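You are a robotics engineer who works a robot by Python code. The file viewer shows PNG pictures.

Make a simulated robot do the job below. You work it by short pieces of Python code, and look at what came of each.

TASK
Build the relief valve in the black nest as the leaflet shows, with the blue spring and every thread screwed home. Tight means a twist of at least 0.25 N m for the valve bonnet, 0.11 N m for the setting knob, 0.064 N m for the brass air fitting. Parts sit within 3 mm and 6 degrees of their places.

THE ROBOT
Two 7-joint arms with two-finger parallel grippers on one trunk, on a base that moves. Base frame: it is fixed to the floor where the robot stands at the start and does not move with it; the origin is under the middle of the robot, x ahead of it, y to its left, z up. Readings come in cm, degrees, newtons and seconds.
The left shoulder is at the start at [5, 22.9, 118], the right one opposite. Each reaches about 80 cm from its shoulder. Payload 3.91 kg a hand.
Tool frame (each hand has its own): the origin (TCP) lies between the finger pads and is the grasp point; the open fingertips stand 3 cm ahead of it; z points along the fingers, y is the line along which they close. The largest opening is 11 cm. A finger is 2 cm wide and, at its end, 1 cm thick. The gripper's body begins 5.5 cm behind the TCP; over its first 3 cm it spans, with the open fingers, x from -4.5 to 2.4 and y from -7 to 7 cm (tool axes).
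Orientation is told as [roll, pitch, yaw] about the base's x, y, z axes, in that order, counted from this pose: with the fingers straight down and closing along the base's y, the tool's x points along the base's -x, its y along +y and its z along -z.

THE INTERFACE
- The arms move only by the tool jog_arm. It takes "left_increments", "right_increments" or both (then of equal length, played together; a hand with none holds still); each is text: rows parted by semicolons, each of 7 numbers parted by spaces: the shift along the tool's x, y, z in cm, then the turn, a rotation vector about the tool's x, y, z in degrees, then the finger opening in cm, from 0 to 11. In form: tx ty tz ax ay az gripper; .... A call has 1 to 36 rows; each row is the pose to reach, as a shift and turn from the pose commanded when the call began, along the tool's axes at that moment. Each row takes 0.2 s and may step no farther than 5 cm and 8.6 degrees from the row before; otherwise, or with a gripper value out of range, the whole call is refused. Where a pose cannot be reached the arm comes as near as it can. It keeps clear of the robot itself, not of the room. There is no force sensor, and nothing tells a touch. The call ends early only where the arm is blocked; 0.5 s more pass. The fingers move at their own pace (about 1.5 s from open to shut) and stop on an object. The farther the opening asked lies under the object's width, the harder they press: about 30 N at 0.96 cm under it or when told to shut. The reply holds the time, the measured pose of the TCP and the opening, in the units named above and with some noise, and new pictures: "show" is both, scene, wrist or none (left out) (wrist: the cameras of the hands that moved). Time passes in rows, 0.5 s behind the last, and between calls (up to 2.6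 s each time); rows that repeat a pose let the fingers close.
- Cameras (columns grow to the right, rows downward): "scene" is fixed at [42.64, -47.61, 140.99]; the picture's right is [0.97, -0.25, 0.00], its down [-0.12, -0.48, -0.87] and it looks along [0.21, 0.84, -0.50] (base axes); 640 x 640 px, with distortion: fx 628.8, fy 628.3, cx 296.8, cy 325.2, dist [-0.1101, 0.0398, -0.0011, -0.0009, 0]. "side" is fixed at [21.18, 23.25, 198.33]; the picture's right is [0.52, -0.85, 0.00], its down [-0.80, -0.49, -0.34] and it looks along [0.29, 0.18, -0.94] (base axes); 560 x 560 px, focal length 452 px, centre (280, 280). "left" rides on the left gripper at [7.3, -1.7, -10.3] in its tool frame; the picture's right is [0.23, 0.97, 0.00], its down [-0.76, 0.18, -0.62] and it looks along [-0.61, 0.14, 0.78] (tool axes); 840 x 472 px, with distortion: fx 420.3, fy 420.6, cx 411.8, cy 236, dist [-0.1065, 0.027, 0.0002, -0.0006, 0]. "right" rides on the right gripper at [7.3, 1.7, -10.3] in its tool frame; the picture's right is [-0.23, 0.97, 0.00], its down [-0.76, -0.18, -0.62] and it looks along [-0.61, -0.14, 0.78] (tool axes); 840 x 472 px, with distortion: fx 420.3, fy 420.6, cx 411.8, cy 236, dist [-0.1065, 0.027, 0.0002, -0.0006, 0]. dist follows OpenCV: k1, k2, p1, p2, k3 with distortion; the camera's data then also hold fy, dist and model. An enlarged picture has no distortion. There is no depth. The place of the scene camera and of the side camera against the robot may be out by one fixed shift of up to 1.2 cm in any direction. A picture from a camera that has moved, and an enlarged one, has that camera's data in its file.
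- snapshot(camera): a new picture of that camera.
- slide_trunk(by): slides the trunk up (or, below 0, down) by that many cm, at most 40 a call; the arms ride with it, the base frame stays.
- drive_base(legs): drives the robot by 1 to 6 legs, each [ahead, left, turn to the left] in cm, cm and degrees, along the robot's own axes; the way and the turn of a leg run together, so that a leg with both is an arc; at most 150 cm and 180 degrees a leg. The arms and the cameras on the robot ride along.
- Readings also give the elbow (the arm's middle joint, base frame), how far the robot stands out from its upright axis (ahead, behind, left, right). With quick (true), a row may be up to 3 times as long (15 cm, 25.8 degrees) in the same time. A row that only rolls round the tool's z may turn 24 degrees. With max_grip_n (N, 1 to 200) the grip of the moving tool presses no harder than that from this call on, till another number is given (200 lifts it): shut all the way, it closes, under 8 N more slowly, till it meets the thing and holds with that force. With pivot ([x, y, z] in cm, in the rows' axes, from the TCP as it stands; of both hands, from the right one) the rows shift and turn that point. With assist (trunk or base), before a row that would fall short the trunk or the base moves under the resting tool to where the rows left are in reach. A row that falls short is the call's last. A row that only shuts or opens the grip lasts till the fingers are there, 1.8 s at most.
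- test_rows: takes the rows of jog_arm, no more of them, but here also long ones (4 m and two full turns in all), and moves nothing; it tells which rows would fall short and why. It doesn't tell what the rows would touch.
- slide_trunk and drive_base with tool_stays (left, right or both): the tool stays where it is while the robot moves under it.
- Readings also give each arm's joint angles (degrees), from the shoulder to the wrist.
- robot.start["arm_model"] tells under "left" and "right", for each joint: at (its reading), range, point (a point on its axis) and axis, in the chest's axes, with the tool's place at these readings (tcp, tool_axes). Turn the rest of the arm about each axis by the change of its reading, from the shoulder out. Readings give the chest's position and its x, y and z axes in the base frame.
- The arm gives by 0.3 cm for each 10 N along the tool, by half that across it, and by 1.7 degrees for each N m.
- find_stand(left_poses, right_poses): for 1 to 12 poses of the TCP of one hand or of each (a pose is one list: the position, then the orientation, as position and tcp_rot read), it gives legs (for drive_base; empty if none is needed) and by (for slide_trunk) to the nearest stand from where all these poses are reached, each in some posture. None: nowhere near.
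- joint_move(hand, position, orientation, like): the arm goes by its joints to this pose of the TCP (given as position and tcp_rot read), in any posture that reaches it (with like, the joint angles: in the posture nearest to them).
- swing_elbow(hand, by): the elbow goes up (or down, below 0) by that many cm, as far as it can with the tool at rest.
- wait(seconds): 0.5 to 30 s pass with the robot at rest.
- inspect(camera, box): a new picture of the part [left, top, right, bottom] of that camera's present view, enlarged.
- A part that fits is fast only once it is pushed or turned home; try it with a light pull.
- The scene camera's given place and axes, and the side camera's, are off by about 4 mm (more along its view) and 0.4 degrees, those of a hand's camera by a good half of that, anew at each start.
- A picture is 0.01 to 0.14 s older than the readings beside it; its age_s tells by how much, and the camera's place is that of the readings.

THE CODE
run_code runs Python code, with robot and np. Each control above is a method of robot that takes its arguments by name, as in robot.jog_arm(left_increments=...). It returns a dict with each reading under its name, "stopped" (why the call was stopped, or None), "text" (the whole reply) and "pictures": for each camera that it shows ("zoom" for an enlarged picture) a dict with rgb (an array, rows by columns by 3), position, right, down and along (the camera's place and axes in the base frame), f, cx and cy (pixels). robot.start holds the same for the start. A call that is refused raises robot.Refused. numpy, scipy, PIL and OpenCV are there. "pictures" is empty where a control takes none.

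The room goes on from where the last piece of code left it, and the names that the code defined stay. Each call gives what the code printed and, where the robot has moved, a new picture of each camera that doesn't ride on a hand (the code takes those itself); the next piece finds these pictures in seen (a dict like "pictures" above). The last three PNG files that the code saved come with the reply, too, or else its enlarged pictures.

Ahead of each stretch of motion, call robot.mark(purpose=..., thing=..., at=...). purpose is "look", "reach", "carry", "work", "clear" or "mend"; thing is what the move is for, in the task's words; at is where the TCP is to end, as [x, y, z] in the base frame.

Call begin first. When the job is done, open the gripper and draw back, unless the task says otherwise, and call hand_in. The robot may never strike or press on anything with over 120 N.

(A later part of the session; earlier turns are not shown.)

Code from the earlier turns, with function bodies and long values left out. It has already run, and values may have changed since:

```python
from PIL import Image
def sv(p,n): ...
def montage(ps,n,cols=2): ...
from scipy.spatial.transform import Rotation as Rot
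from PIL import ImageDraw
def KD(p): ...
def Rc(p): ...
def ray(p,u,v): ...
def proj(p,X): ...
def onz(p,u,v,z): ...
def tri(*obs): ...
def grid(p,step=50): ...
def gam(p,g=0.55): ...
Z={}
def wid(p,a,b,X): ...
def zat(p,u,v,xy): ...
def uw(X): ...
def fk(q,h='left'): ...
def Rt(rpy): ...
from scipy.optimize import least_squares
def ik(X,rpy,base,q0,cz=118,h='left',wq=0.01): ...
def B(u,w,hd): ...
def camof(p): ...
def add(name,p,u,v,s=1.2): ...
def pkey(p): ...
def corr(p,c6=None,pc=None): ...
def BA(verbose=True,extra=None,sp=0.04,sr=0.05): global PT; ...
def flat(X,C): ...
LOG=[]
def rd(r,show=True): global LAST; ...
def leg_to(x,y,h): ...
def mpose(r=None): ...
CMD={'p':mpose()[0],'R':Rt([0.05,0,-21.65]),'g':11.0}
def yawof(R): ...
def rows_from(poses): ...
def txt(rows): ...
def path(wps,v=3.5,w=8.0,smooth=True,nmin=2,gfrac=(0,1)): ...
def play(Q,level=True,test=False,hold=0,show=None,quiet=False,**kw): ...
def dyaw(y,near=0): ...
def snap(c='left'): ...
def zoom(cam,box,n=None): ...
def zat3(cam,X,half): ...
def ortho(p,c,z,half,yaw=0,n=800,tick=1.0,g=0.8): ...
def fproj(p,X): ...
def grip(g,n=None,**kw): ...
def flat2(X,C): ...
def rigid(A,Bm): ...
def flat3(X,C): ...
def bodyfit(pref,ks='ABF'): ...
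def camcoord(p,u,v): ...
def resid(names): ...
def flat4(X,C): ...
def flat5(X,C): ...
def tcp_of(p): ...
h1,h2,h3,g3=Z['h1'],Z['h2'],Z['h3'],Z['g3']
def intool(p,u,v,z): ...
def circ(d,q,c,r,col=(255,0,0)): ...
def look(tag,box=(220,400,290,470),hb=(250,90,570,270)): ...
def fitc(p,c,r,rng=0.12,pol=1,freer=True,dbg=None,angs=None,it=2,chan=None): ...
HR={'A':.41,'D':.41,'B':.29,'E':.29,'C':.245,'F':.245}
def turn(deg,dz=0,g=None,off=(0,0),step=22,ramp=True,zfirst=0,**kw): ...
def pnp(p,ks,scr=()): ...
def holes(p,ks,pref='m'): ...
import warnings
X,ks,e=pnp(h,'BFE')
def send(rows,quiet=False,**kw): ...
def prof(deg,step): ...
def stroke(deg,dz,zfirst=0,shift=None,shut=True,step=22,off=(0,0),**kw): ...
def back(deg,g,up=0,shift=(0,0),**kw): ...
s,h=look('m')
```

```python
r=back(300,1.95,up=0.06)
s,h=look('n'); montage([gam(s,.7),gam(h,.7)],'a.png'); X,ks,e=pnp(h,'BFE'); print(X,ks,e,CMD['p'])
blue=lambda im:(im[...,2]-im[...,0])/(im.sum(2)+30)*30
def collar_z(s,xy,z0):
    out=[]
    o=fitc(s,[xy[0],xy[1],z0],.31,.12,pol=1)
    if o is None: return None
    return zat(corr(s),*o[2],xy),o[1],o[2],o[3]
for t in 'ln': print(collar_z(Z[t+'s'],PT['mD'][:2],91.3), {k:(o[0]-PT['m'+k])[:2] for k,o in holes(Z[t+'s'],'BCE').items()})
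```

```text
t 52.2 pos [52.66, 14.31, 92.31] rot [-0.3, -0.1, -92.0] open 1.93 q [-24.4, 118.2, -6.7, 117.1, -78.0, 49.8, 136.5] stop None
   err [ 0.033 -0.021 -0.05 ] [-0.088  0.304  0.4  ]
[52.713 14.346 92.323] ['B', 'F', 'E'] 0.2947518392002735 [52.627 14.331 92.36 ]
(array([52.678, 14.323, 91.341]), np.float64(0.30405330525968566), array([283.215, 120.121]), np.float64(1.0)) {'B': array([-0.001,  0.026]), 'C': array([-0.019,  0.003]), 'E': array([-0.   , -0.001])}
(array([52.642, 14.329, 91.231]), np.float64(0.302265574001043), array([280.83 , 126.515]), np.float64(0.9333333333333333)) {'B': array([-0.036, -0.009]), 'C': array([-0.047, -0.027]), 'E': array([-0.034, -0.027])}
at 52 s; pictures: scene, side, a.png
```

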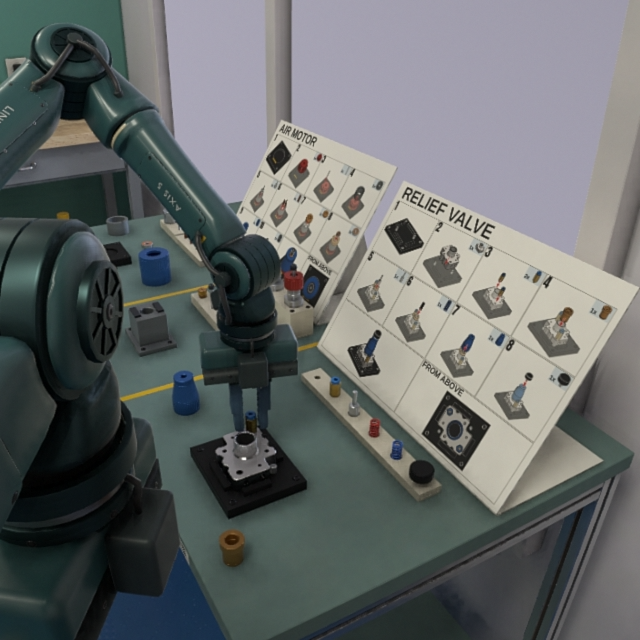

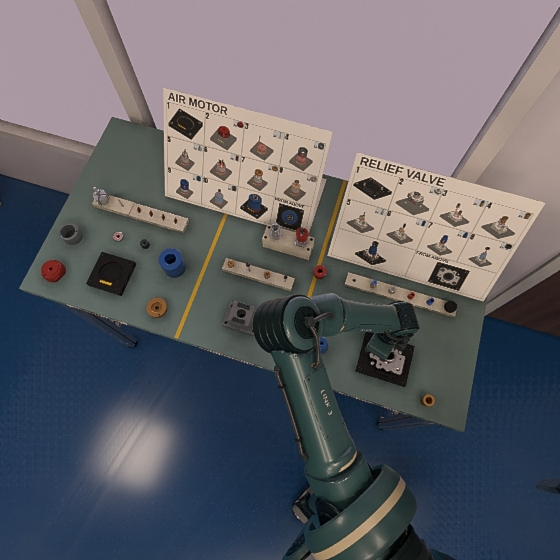

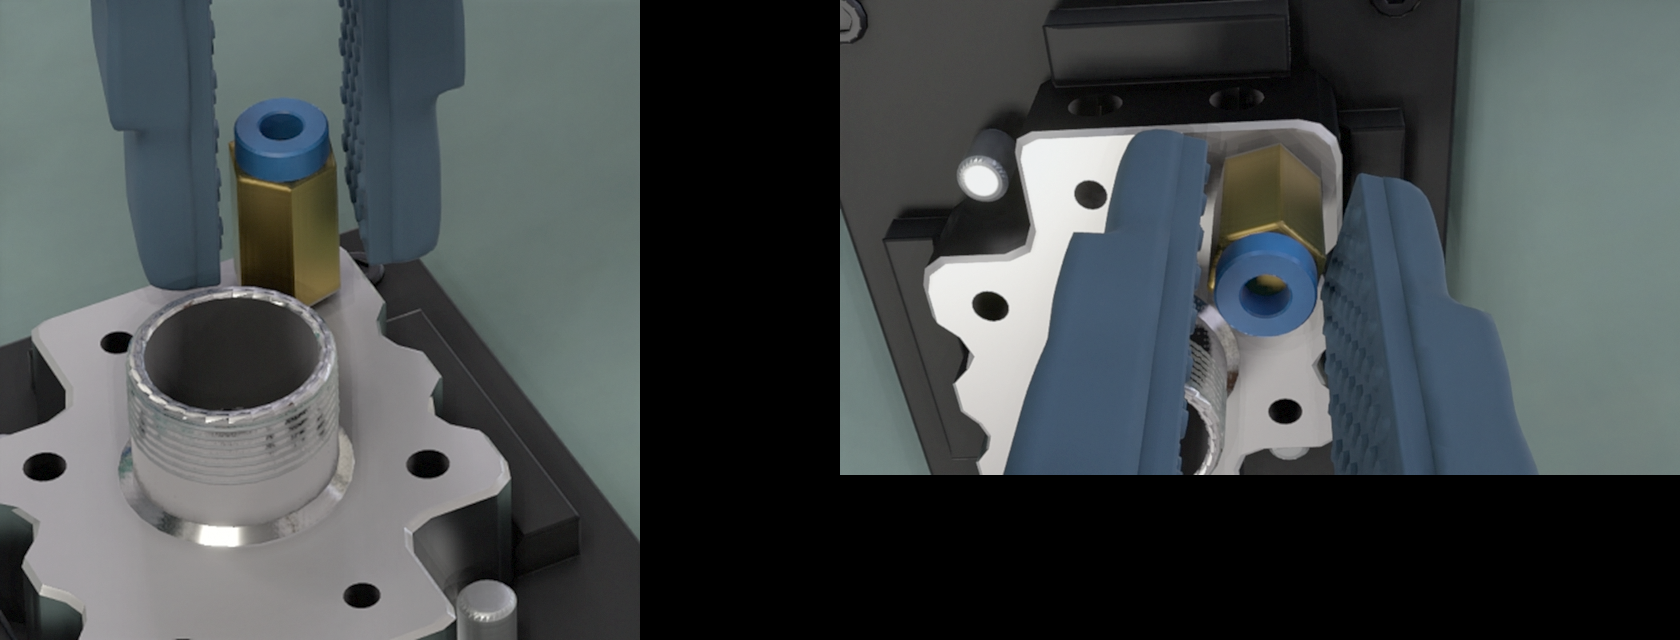

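```python
r=stroke(200,0.055,0.04,off=(-0.03,0))
s,h=look('o'); montage([gam(s,.7),gam(h,.7)],'a.png'); print({k:(o[0]-PT['m'+k])[:2] for k,o in holes(s,'BCE').items()})
```

```text
t 55.5 pos [52.58, 14.32, 92.35] rot [0.2, 0.2, 67.8] open 1.34 q [-22.7, 106.5, -0.8, 117.1, -86.3, 61.9, -61.7] stop None
   err [-0.034  0.046  0.085] [-0.109  0.261  0.2  ]
{'B': array([-0.03 ,  0.016]), 'C': array([-0.038,  0.003]), 'E': array([-0.027,  0.005])}
at 55 s; pictures: scene, side, a.png
```

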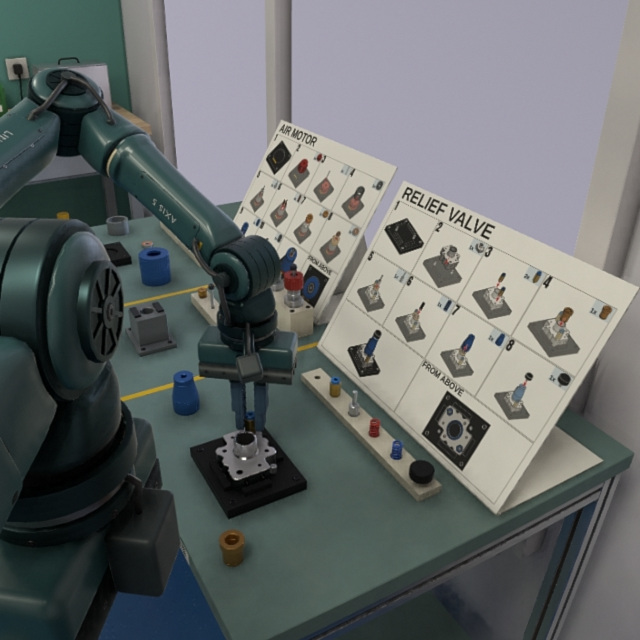

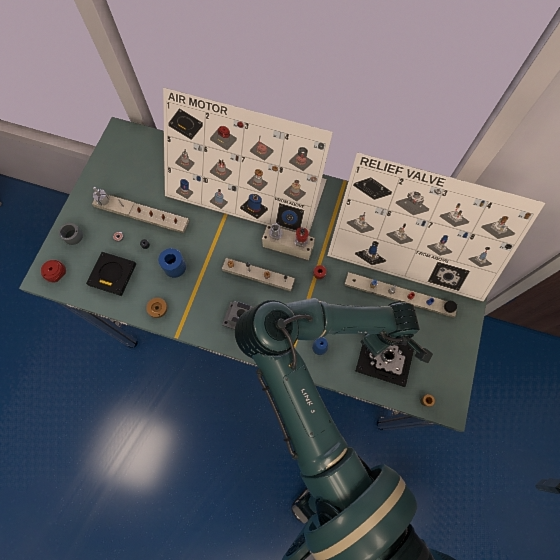

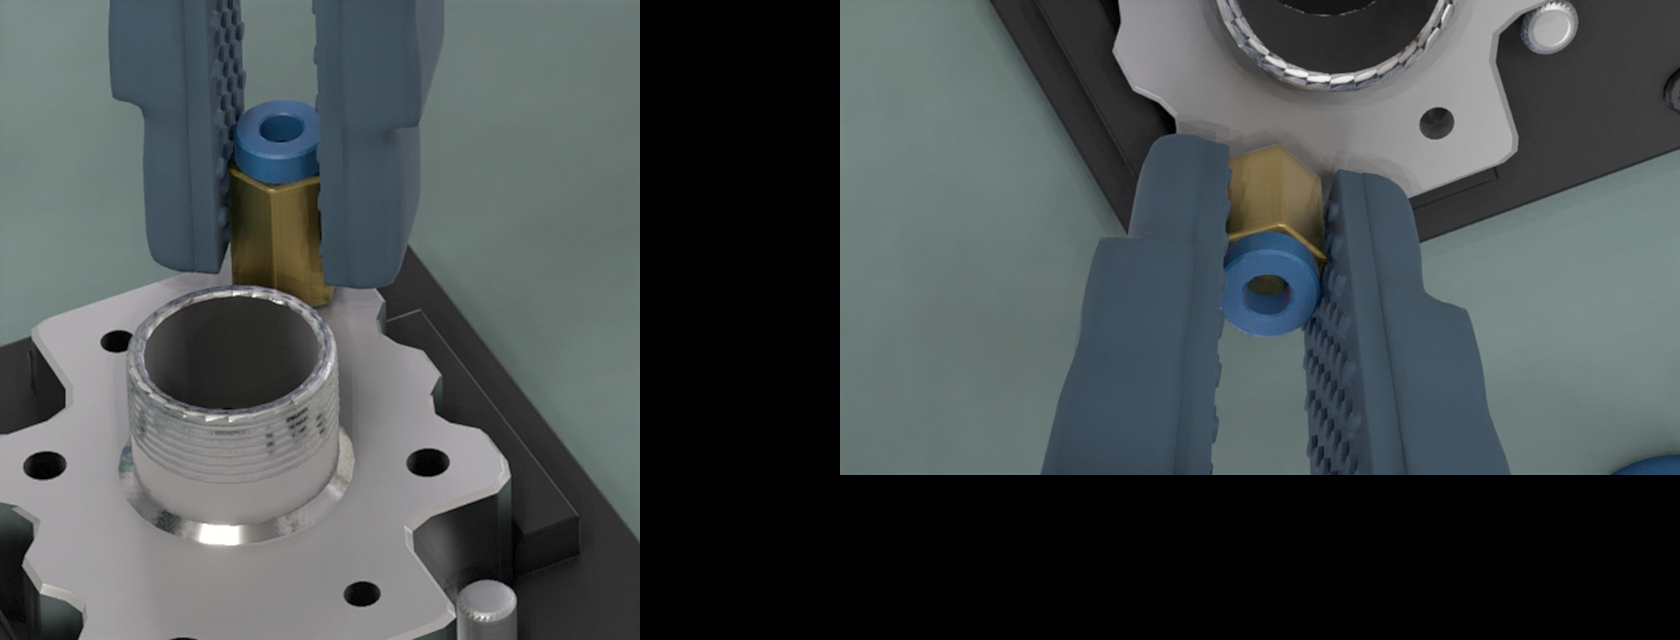

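```python
for i in range(3):
    r=stroke(35,0.01,shut=False,step=18,off=(-0.03,0))
    s,h=look('p'); print({k:(o[0]-PT['m'+k])[:2] for k,o in holes(s,'BCE').items()})
    if r['left_opening']>1.355 or r['stopped']: break
montage([gam(s,.7),gam(h,.7)],'a.png')
```

```text
t 56.2 pos [52.58, 14.31, 92.34] rot [0.1, 0.1, 32.7] open 1.34 q [-23.0, 105.8, 0.1, 117.2, -87.0, 62.8, -96.3] stop None
   err [-0.02   0.025  0.085] [0.03  0.138 0.1  ]
{'B': array([-0.025,  0.019]), 'C': array([-0.043, -0.003]), 'E': array([-0.026, -0.006])}
t 57.1 pos [52.58, 14.32, 92.33] rot [-0.1, 0.3, -2.1] open 1.34 q [-23.0, 104.9, 0.6, 117.1, -87.3, 63.6, -131.3] stop None
   err [-0.015  0.017  0.085] [-0.088  0.304  0.3  ]
{'B': array([-0.029,  0.021]), 'C': array([-0.047, -0.004]), 'E': array([-0.029, -0.006])}
t 58.0 pos [52.58, 14.34, 92.32] rot [-0.2, 0.1, -37.3] open 1.34 q [-22.7, 104.1, 0.7, 117.1, -87.9, 64.2, -166.6] stop None
   err [-0.022  0.02   0.085] [-0.098  0.201  0.1  ]
{'B': array([-0.029,  0.021]), 'C': array([-0.048, -0.005]), 'E': array([-0.029, -0.008])}
at 58 s; pictures: scene, side, a.png
```

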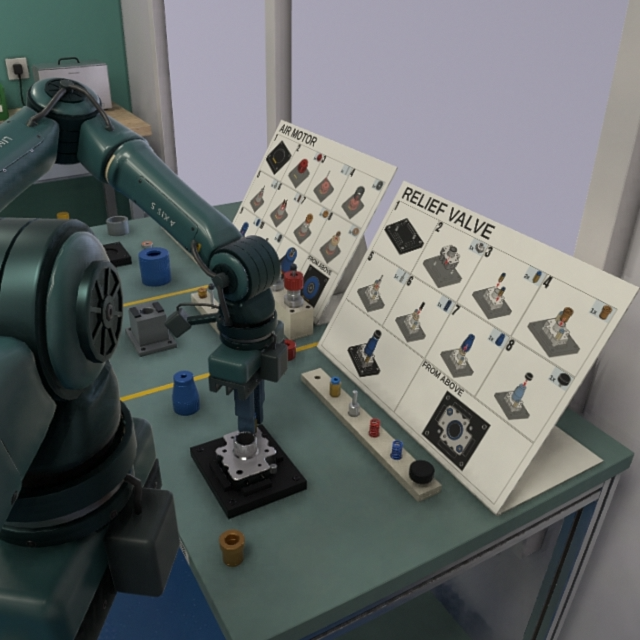

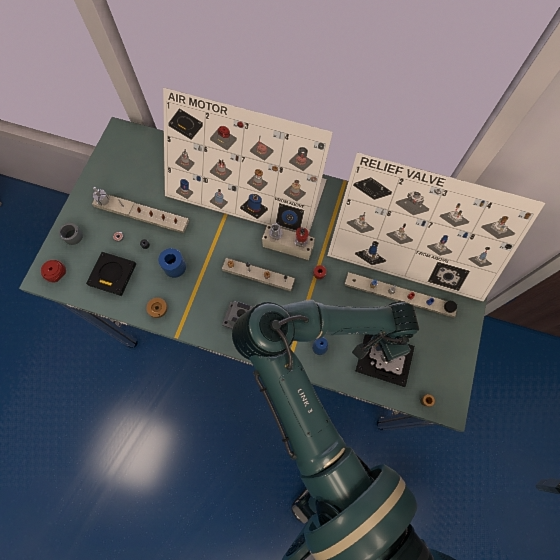

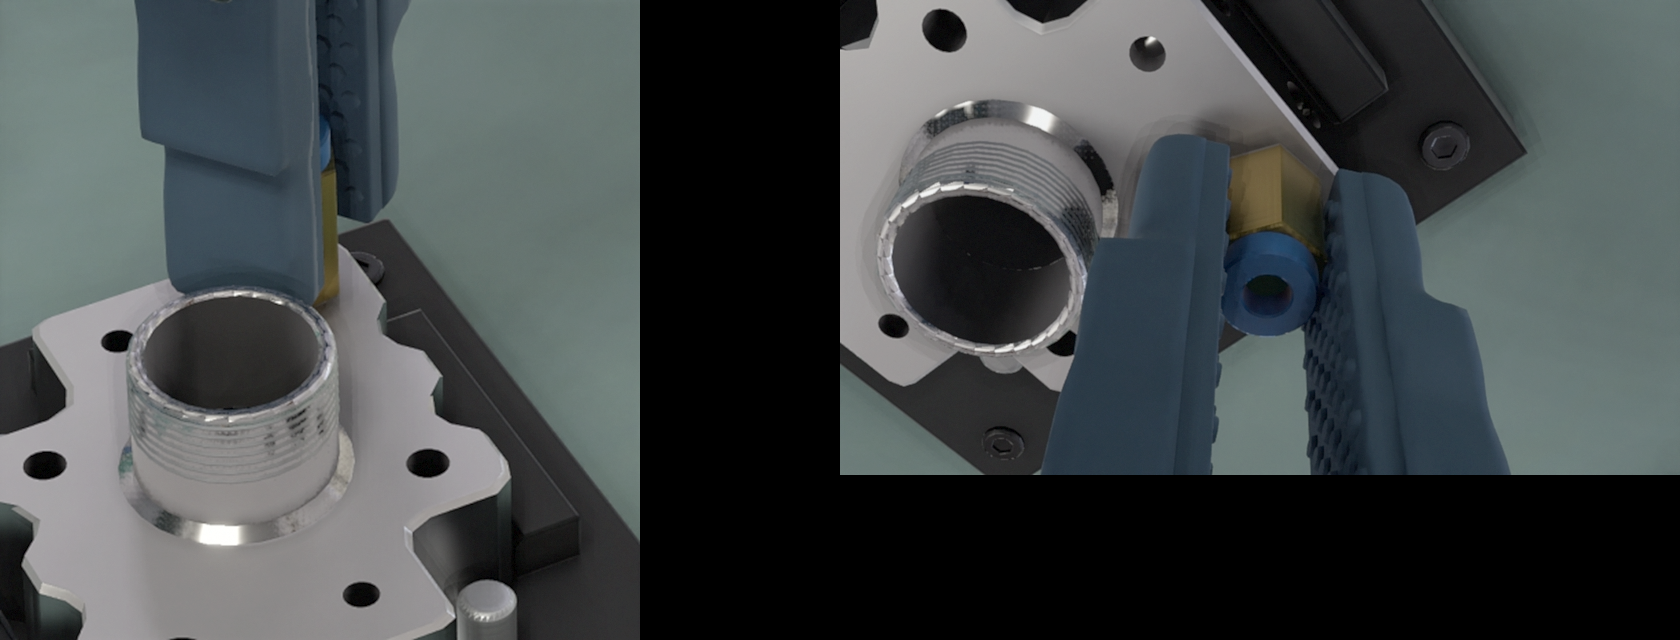

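```python
r=back(300,1.95,up=0.04)
s,h=look('q'); X,ks,e=pnp(h,'BFE'); print(X,ks,e,CMD['p'])
print(collar_z(s,PT['mD'][:2],91.2), {k:(o[0]-PT['m'+k])[:2] for k,o in holes(s,'BCE').items()})
z1=zoom('scene',[238,408,266,438]); z2=zoom('left',[380,130,450,180]); montage([gam(z1,.6),gam(z2,.7)],'a.png')
```

```text
t 61.4 pos [52.55, 14.31, 92.33] rot [-0.1, -0.2, -97.0] open 1.92 q [-24.2, 117.4, -6.5, 117.4, -79.2, 50.4, 132.2] stop None
   err [-0.052 -0.01   0.055] [-0.186  0.124  0.4  ]
[52.664 14.312 92.262] ['B', 'F', 'E'] 0.4422285042384715 [52.602 14.32  92.275]
(array([52.653, 14.327, 91.165]), np.float64(0.30407451571219296), array([281.784, 130.259]), np.float64(0.9222222222222223)) {'B': array([-0.029,  0.021]), 'C': array([-0.05 , -0.005]), 'E': array([-0.03 , -0.008])}
at 61 s; pictures: scene, side, a.png
```

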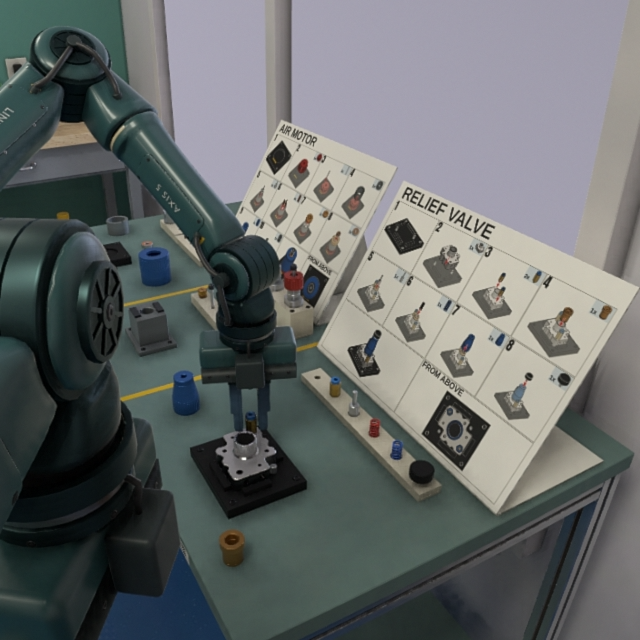

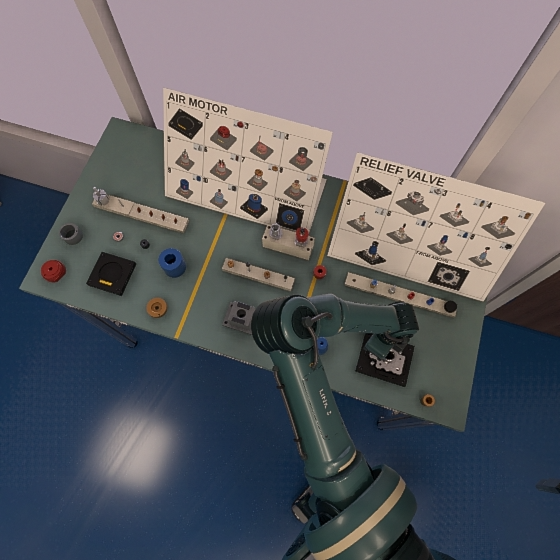

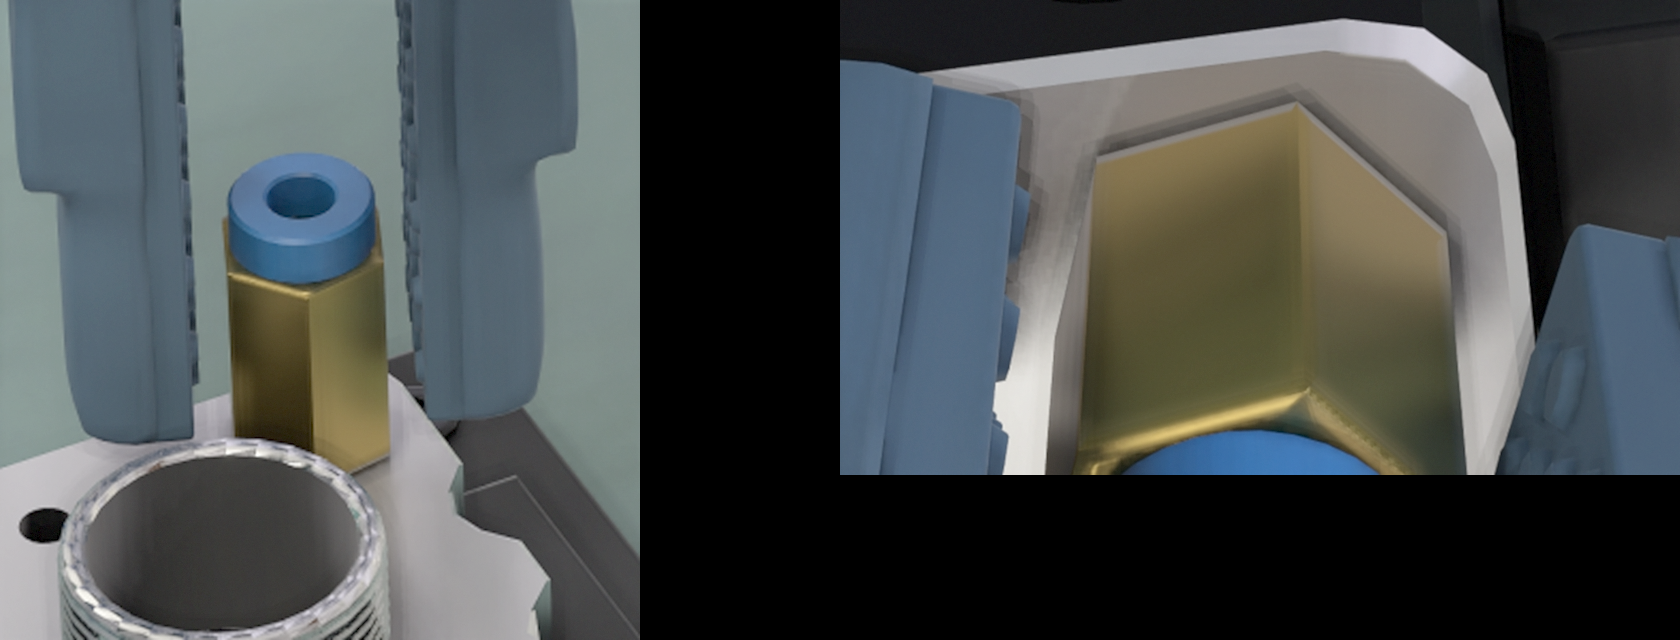

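```python
def hexang(h=None):
    return zoom('left',[350,130,470,230])
tot=0
for i in range(8):
    r=stroke(35,0.01,0.02 if i==0 else 0,shut=(i==0),step=18,off=(-0.03,0)); tot+=35
    s,h=look('p'); print(tot,{k:(o[0]-PT['m'+k])[:2] for k,o in holes(s,'BCE').items()})
    if r['left_opening']>1.355 or r['stopped']: break
montage([gam(s,.7),gam(hexang(),.7)],'a.png')
```

```text
t 63.1 pos [52.55, 14.32, 92.33] rot [0.0, -0.2, -132.4] open 1.33 q [-23.7, 114.5, -5.0, 117.2, -81.2, 53.6, 97.3] stop None
   err [-0.068  0.008  0.085] [-0.148  0.135 -0.   ]
35 {'B': array([-0.041,  0.014]), 'C': array([-0.051, -0.002]), 'E': array([-0.038, -0.001])}
t 63.9 pos [52.6, 14.29, 92.32] rot [-0.1, -0.2, -167.5] open 1.33 q [-23.7, 112.2, -3.5, 117.1, -82.8, 56.0, 62.8] stop None
   err [-0.027 -0.006  0.085] [ 0.054  0.217 -0.1  ]
70 {'B': array([-0.016,  0.022]), 'C': array([-0.062, -0.033]), 'E': array([-0.027, -0.048])}
t 64.7 pos [52.61, 14.31, 92.31] rot [0.3, -0.2, 157.8] open 1.33 q [-23.2, 110.1, -2.6, 117.0, -83.9, 58.1, 27.9] stop None
   err [-0.015  0.032  0.085] [-0.202  0.299  0.201]
105 {'B': array([-0.02 ,  0.028]), 'C': array([-0.07 , -0.025]), 'E': array([-0.032, -0.043])}
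t 65.6 pos [52.62, 14.31, 92.3] rot [0.1, -0.3, 122.9] open 1.33 q [-23.7, 108.8, -1.3, 117.0, -85.1, 59.7, -6.5] stop None
   err [0.006 0.045 0.085] [0.198 0.246 0.3  ]
140 {'B': array([-0.019,  0.027]), 'C': array([-0.07 , -0.029]), 'E': array([-0.031, -0.046])}
t 66.4 pos [52.6, 14.19, 92.27] rot [0.3, 0.2, 87.9] open 1.5 q [-22.8, 107.0, -1.1, 117.1, -85.9, 61.0, -41.5] stop None
   err [ 0.004 -0.07   0.065] [-0.188  0.308  0.299]
175 {'B': array([-0.02 ,  0.029]), 'C': array([-0.07 , -0.025]), 'E': array([-0.032, -0.043])}
at 66 s; pictures: scene, side, a.png
```

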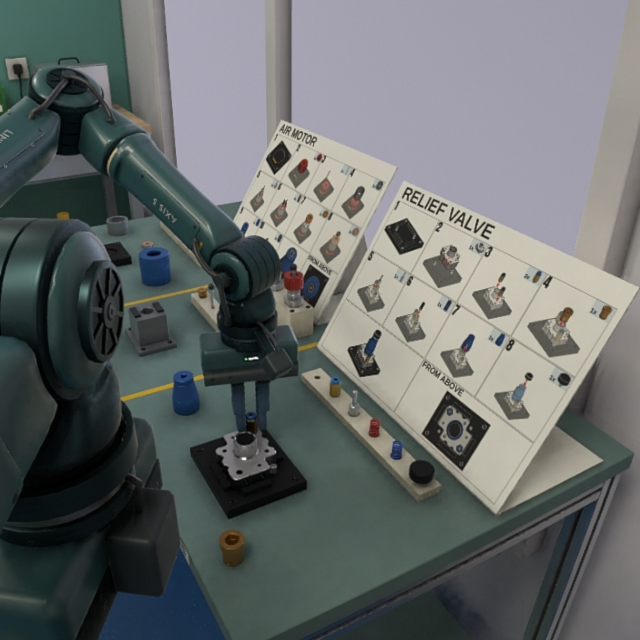

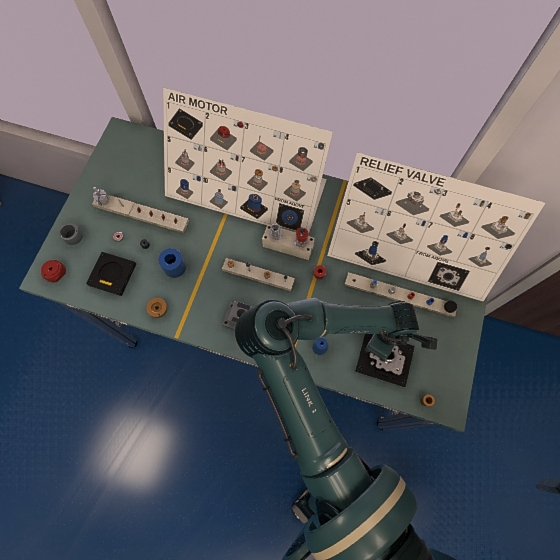

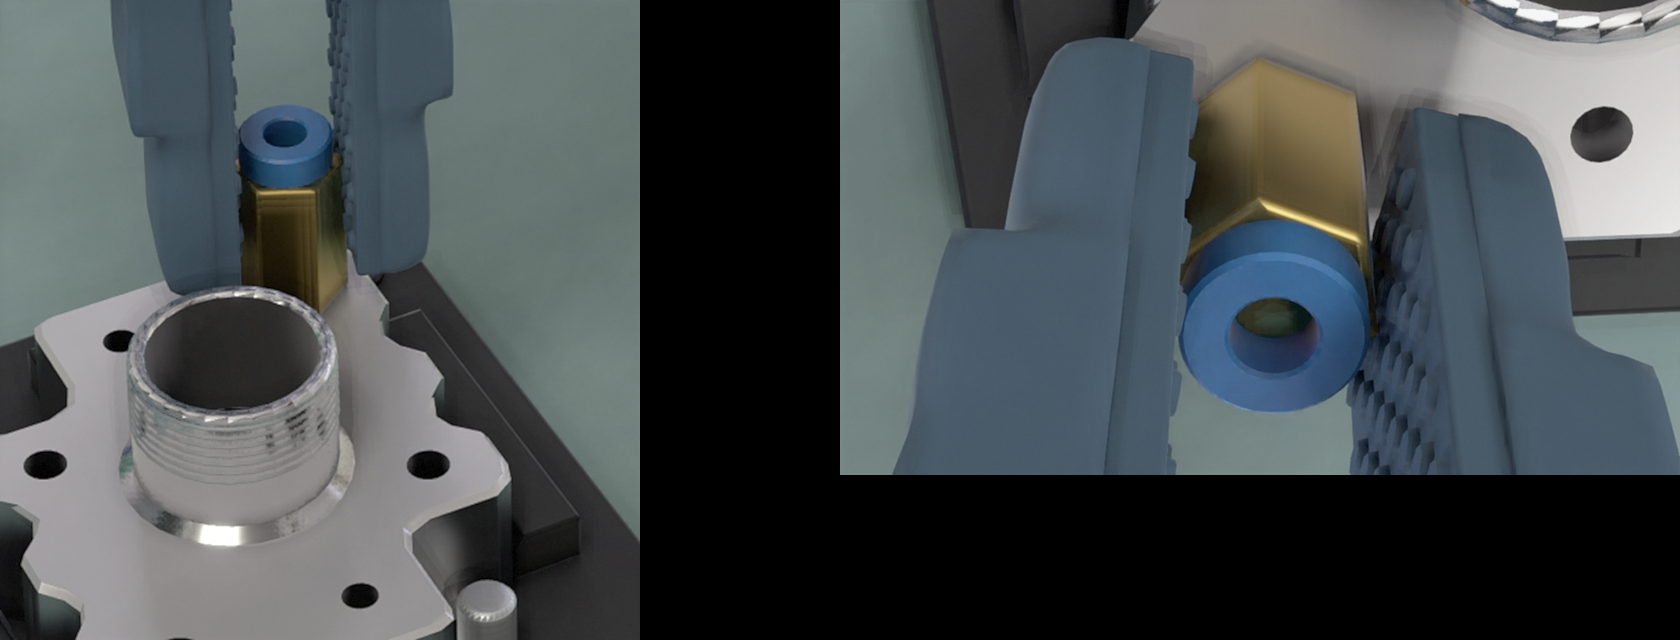

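```python
robot.mark(purpose='clear',thing='brass air fitting',at=[52.6,14.3,95.5])
r=grip(2.3,200)
f=PT['fit2']; dy=dyaw(224.1,130); p0=CMD['p'].copy()
robot.mark(purpose='reach',thing='second brass air fitting',at=[float(f[0]),float(f[1]),90.0])
Q=path([(p0+[0,0,2.8],0,2.3),(p0+[1.5,.8,4.2],18,2.6),([f[0]-1.2,f[1]-.7,95.5],dy-12,3),([f[0],f[1],92.8],dy,3)],v=1.8,w=8.3)
print(len(Q),play(Q,test=True))
r=play(Q)
h=zoom('left',[330,100,490,200]); Z['f2a']=h
o=fitc(h,PT['fit2'],.65,.25,pol=0,chan=blue); print(o)
X,R=tcp_of(h); print(X,o[0]-X)
im=Image.fromarray(h['rgb']); circ(ImageDraw.Draw(im),corr(h),o[0],o[1]); im.save('a.png')
s=zoom('scene',[205,400,295,490]); Z['bs']=s; Z['bd']=zoom('side',[355,325,417,387]); montage([gam(s,.7),gam(Z['bd'],.7)],'b.png')
print(collar_z(s,PT['mD'][:2],91.15))
for p in (s,Z['bd']): print({k:(o[0]-PT['m'+k])[:2] for k,o in holes(p,'ABCEF').items()})
```

```text
t 67.0 pos [52.59, 14.19, 92.27] rot [0.3, 0.2, 87.9] open 2.27 q [-22.9, 107.1, -1.1, 117.1, -86.0, 61.0, -41.6] stop None
   err [-0.006 -0.07   0.065] [-0.188  0.308  0.299]
20 every row is in reach
t 71.7 pos [66.53, 22.43, 92.69] rot [0.1, -0.2, -135.8] open 3.02 q [-49.1, 123.4, 7.8, 76.7, -51.6, 55.1, 57.2] stop None
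   err [ 0.082  0.141 -0.11 ] [-0.211  0.074  0.1  ]
(array([66.379, 22.381, 88.798]), np.float64(0.6349271337794369), array([432.423, 291.358]), np.float64(0.6888888888888889))
[66.479 22.466 92.68 ] [-0.1   -0.085 -3.882]
(array([52.685, 14.322, 91.113]), np.float64(0.3013536687126458), array([327.924, 103.209]), np.float64(0.9444444444444444))
{'A': array([-0.077,  0.018]), 'B': array([-0.022,  0.041]), 'C': array([-0.074, -0.014]), 'E': array([-0.035, -0.031]), 'F': array([-0.004,  0.03 ])}
{'A': array([-0.057,  0.022]), 'B': array([-0.   ,  0.036]), 'C': array([-0.059, -0.005]), 'E': array([-0.027, -0.03 ]), 'F': array([0.014, 0.021])}
at 72 s; pictures: scene, side, a.png, b.png
```

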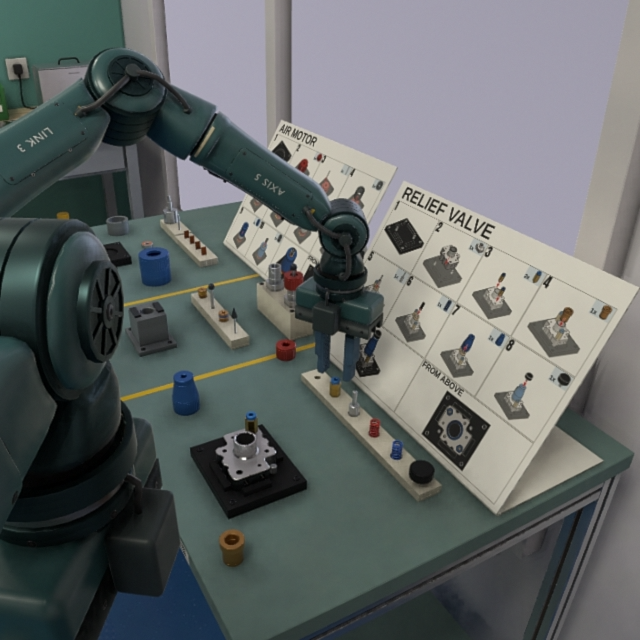

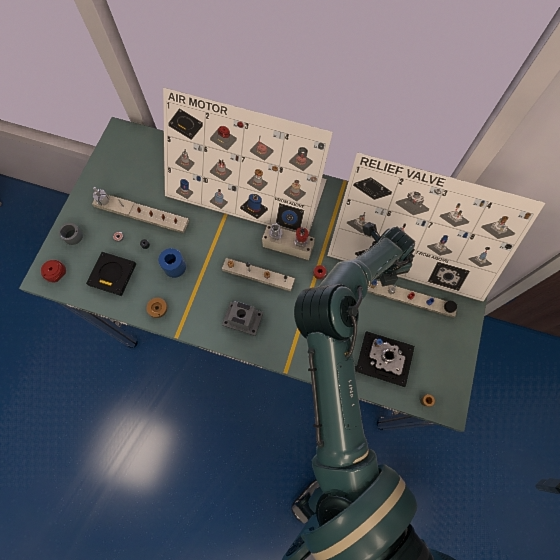

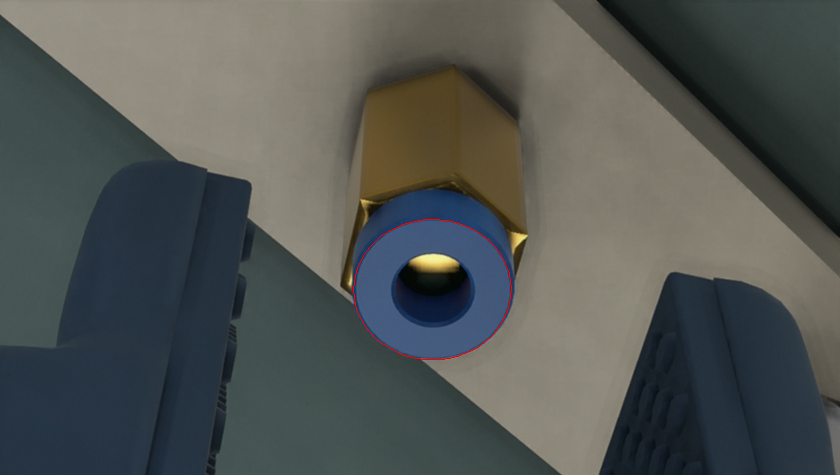

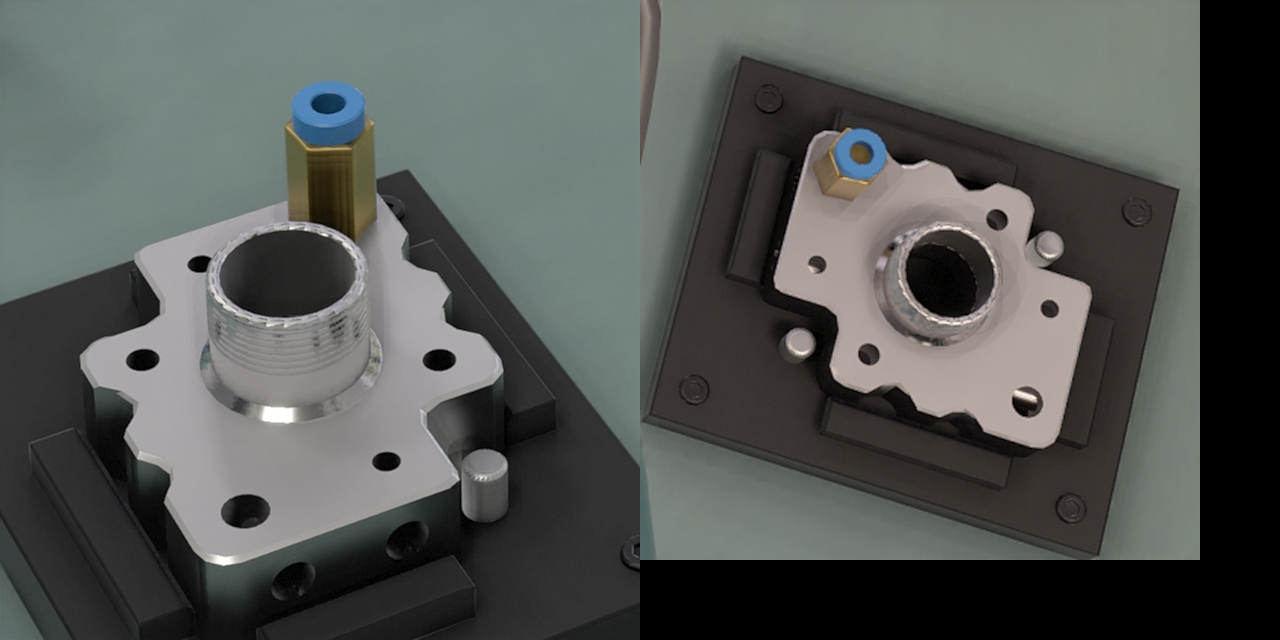

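```python
PT0=dict(PT)
def update_body(ps,ks='ABCEF'):
    A=[];Bm=[]
    for p in ps:
        for k,o in holes(p,ks).items(): A.append(PT0['m'+k][:2]);Bm.append(o[0][:2])
    A=np.array(A);Bm=np.array(Bm); a=A-A.mean(0);b=Bm-Bm.mean(0); t=np.arctan2((a[:,0]*b[:,1]-a[:,1]*b[:,0]).sum(),(a*b).sum())
    Rm=np.array([[np.cos(t),-np.sin(t)],[np.sin(t),np.cos(t)]])
    for k in 'ABCDEFN':
        src=PT0['m'+k][:2] if k!='N' else np.mean([PT0['m'+j][:2] for j in 'ABCDEF'],0)
        PT['m'+k]=np.r_[Rm@(src-A.mean(0))+Bm.mean(0),PT0['m'+k][2]]
    print('body turn',np.degrees(t),'centre',PT['mN'],len(A))
update_body([Z['bs'],Z['bd']])
p=CMD['p']+[-0.10,-0.085,0]
r=play(np.array([[p[0],p[1],92,0,2.6],[p[0],p[1],90.9,0,2.4],[p[0],p[1],90.3,0,2.4],[p[0],p[1],90.1,0,2.4]]),level=False)
r=grip(0,20)
Z['f2b']=zoom('left',[350,140,470,230]); sv(Z['f2b'],'a.png')
if 1.25<r['left_opening']<1.4:
    A=PT['mA']; robot.mark(purpose='carry',thing='second brass air fitting',at=[float(A[0]),float(A[1]),92.7])
    dy=dyaw(272,50); p0=CMD['p'].copy()
    Q=np.vstack([[[*(p0+[0,0,.6]),0,0],[*(p0+[0,0,1.8]),0,0]],path([(p0+[0,0,3],0,0),(p0+[-1.5,-1.5,6.5],8,0),([A[0]+2.0,A[1]-0.5,97],dy-5,0),([A[0],A[1],95.5],dy,0),([A[0],A[1],93.9],dy,0)],v=2.4,w=8)[1:]])
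    print(Q); print(play(Q,test=True))
```

```text
body turn -0.7269328346090129 centre [51.255 10.763 90.356] 10
t 72.8 pos [66.38, 22.19, 89.96] rot [0.1, -0.2, -135.8] open 2.41 q [-54.2, 123.7, 9.3, 75.8, -51.0, 51.7, 56.9] stop None
   err [ 0.032 -0.014 -0.14 ] [-0.211  0.074  0.1  ]
t 73.8 pos [66.39, 22.18, 89.97] rot [0.1, -0.2, -135.8] open 1.31 q [-54.2, 123.7, 9.3, 75.8, -51.0, 51.7, 56.9] stop None
   err [ 0.042 -0.024 -0.13 ] [-0.211  0.074  0.1  ]
[[66.348 22.204 90.7    0.     0.   ]
 [66.348 22.204 91.9    0.     0.   ]
 [66.079 21.935 93.728  1.436  0.   ]
 [65.223 21.079 95.724  5.998  0.   ]
 [63.955 19.746 96.627 10.393  0.   ]
 [62.365 18.038 96.676 14.658  0.   ]
 [60.775 16.33  96.725 18.923  0.   ]
 [59.184 14.623 96.774 23.188  0.   ]
 [57.594 12.915 96.823 27.452  0.   ]
 [56.003 11.208 96.872 31.717  0.   ]
 [54.413  9.5   96.921 35.982  0.   ]
 [52.823  7.793 96.97  40.247  0.   ]
 [51.141  6.903 96.481 44.63   0.   ]
 [49.833  7.23  94.834 47.9    0.   ]
 [49.833  7.23  93.9   47.9    0.   ]]
every row is in reach
at 74 s; pictures: scene, side, a.png
```

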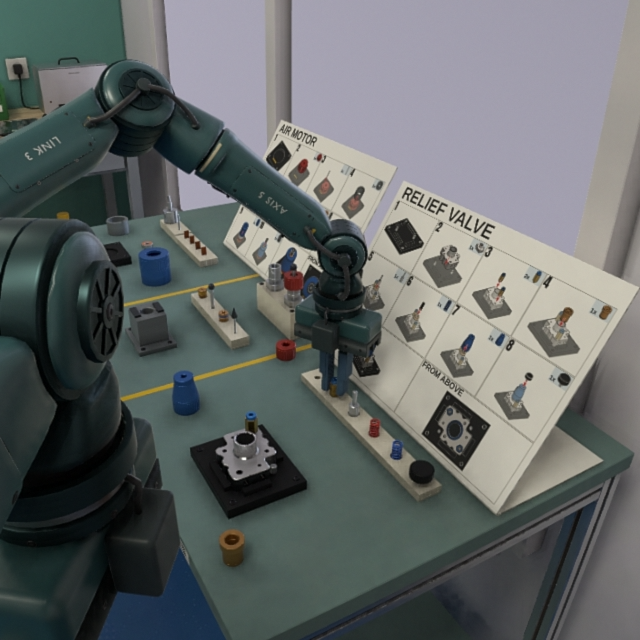

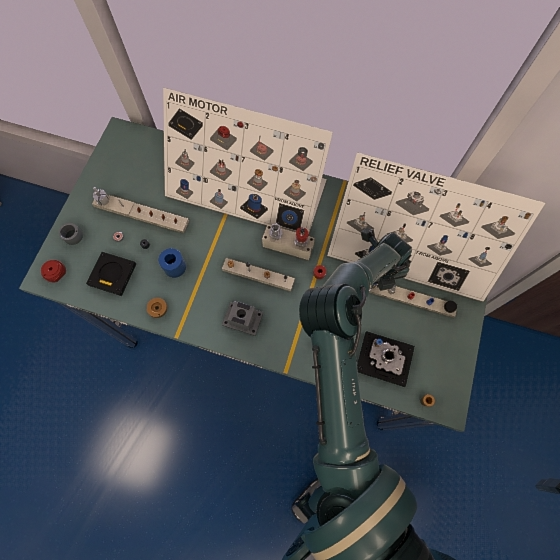

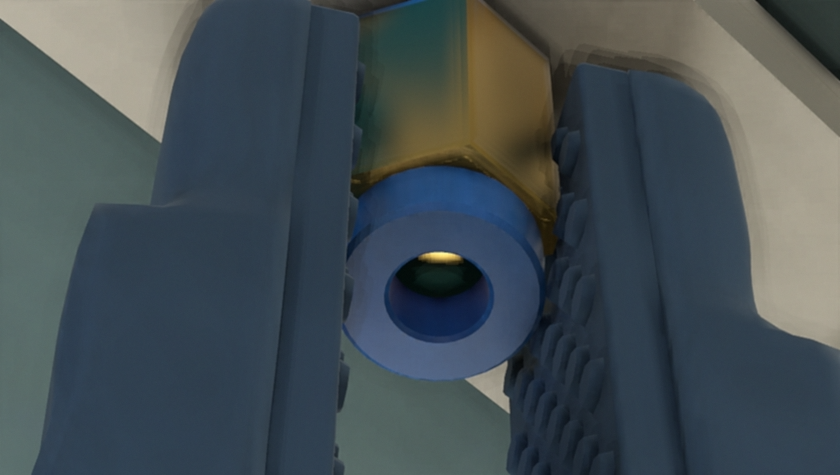

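```python
r=play(Q)
s,h=look('r',box=(205,415,285,495),hb=(250,40,600,240)); h2_=zoom('left',[350,140,470,230])
X,ks,e=pnp(h,'BCEF'); R=tcp_of(h)[1]; t=intool(h2_,439,296,1.17); print(X,ks,e,'cmd',CMD['p'],'tool',t,'collar',X+R@t,'A',PT['mA'])
o=collar_z(s,(X+R@t)[:2],X[2]-1.17); print(o)
im=Image.fromarray(gam(s,.7)); d=ImageDraw.Draw(im); q=corr(s)
for dz,r_ in((0,.65),(-2.72,.8),(-3.27,.2)): circ(d,q,X+R@t+[0,0,dz],r_)
circ(d,q,PT['mA'],.41,(0,255,0)); montage([np.array(im),gam(h,.7)],'a.png'); sv(h2_,'b.png')
```

```text
t 77.2 pos [49.85, 7.22, 93.94] rot [-0.5, 0.0, -88.1] open 1.31 q [-31.3, 134.4, 0.4, 125.2, -72.0, 40.3, 153.0] stop None
   err [ 0.017 -0.01   0.04 ] [-0.017  0.5   -0.1  ]
[49.858  7.284 93.938] ['C', 'E'] 0.3508463675506164 cmd [49.833  7.23  93.9  ] tool [ 0.076 -0.029  1.17 ] collar [49.815  7.358 92.768] A [49.833  7.23  88.436]
(array([49.822,  7.357, 92.676]), np.float64(0.3014376068639313), array([262.156, 231.097]), np.float64(0.8666666666666667))
at 77 s; pictures: scene, side, a.png, b.png
```

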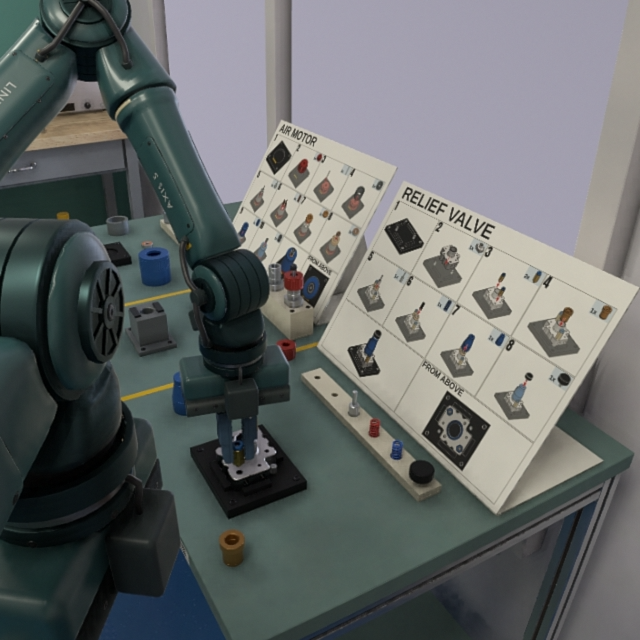

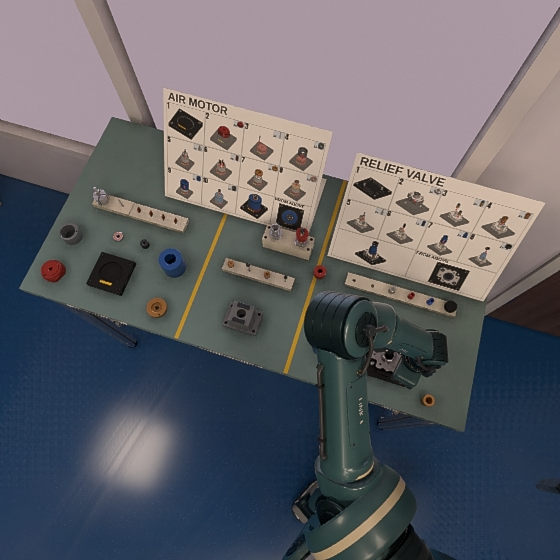

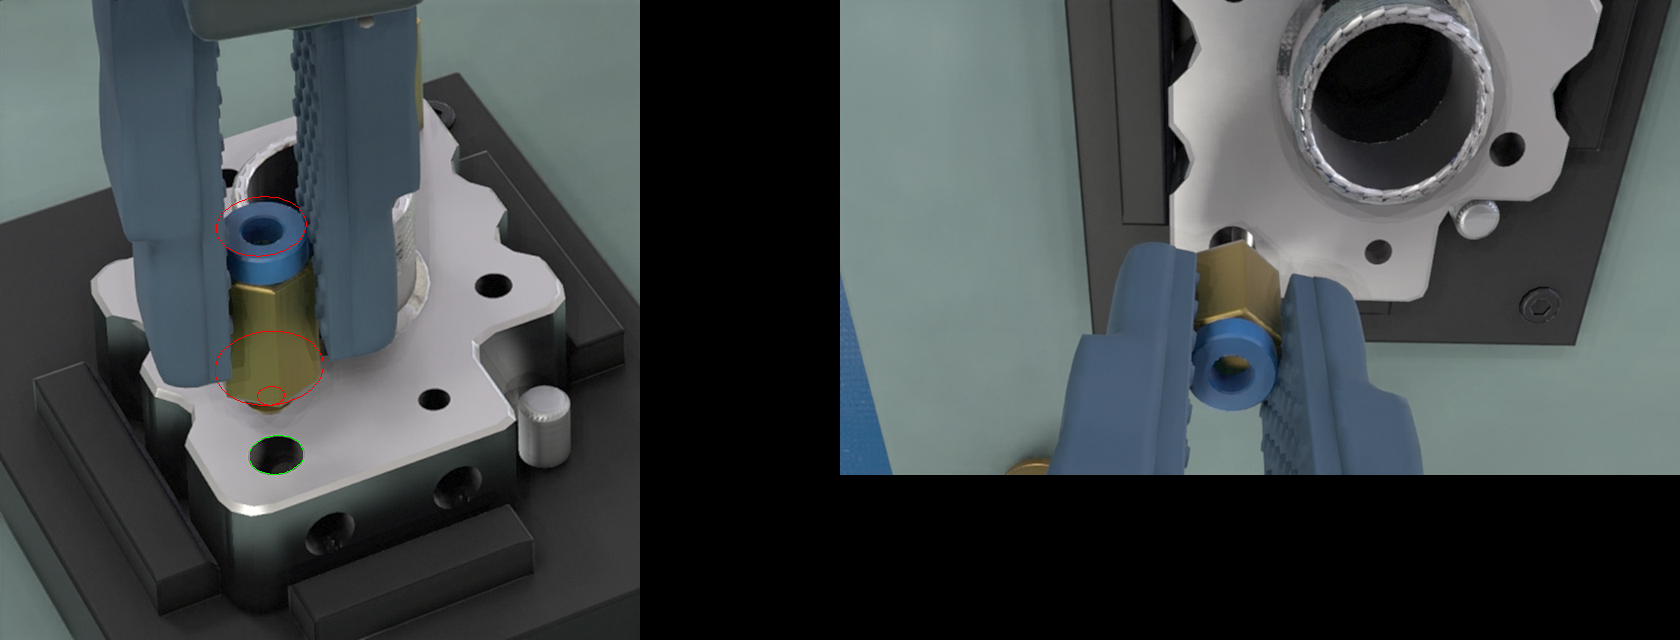

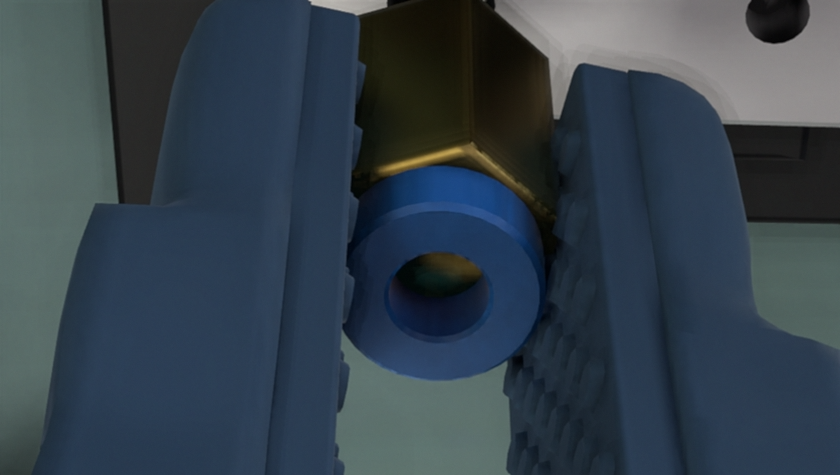

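```python
CMD['R']=Rt([-0.42,0,-88.0])
p=CMD['p']+[0.005,-0.10,0]
r=play(np.array([[p[0],p[1],z,0,0] for z in (93.5,93.05,92.8,92.6)]))
s,h=look('s',box=(205,415,285,495),hb=(250,40,600,240))
print(pnp(h,'BCEF'),collar_z(s,PT['mA'][:2],91.42),{k:(o[0]-PT['m'+k])[:2] for k,o in holes(s,'BCE').items()}); montage([gam(s,.7),gam(h,.7)],'a.png')
```

```text
t 78.3 pos [49.86, 7.02, 92.67] rot [0.0, -0.1, -87.5] open 1.31 q [-34.1, 135.3, 0.5, 125.0, -74.4, 37.4, 155.8] stop None
   err [ 0.022 -0.11   0.07 ] [-0.1   -0.004  0.5  ]
(array([49.859,  7.166, 92.658]), ['C', 'E'], np.float64(0.3469544722685214)) (array([49.866,  7.226, 91.417]), np.float64(0.30518493802921626), array([270.368, 302.586]), np.float64(0.8)) {'C': array([ 0.018, -0.017]), 'E': array([ 0.007, -0.007])}
at 78 s; pictures: scene, side, a.png
```

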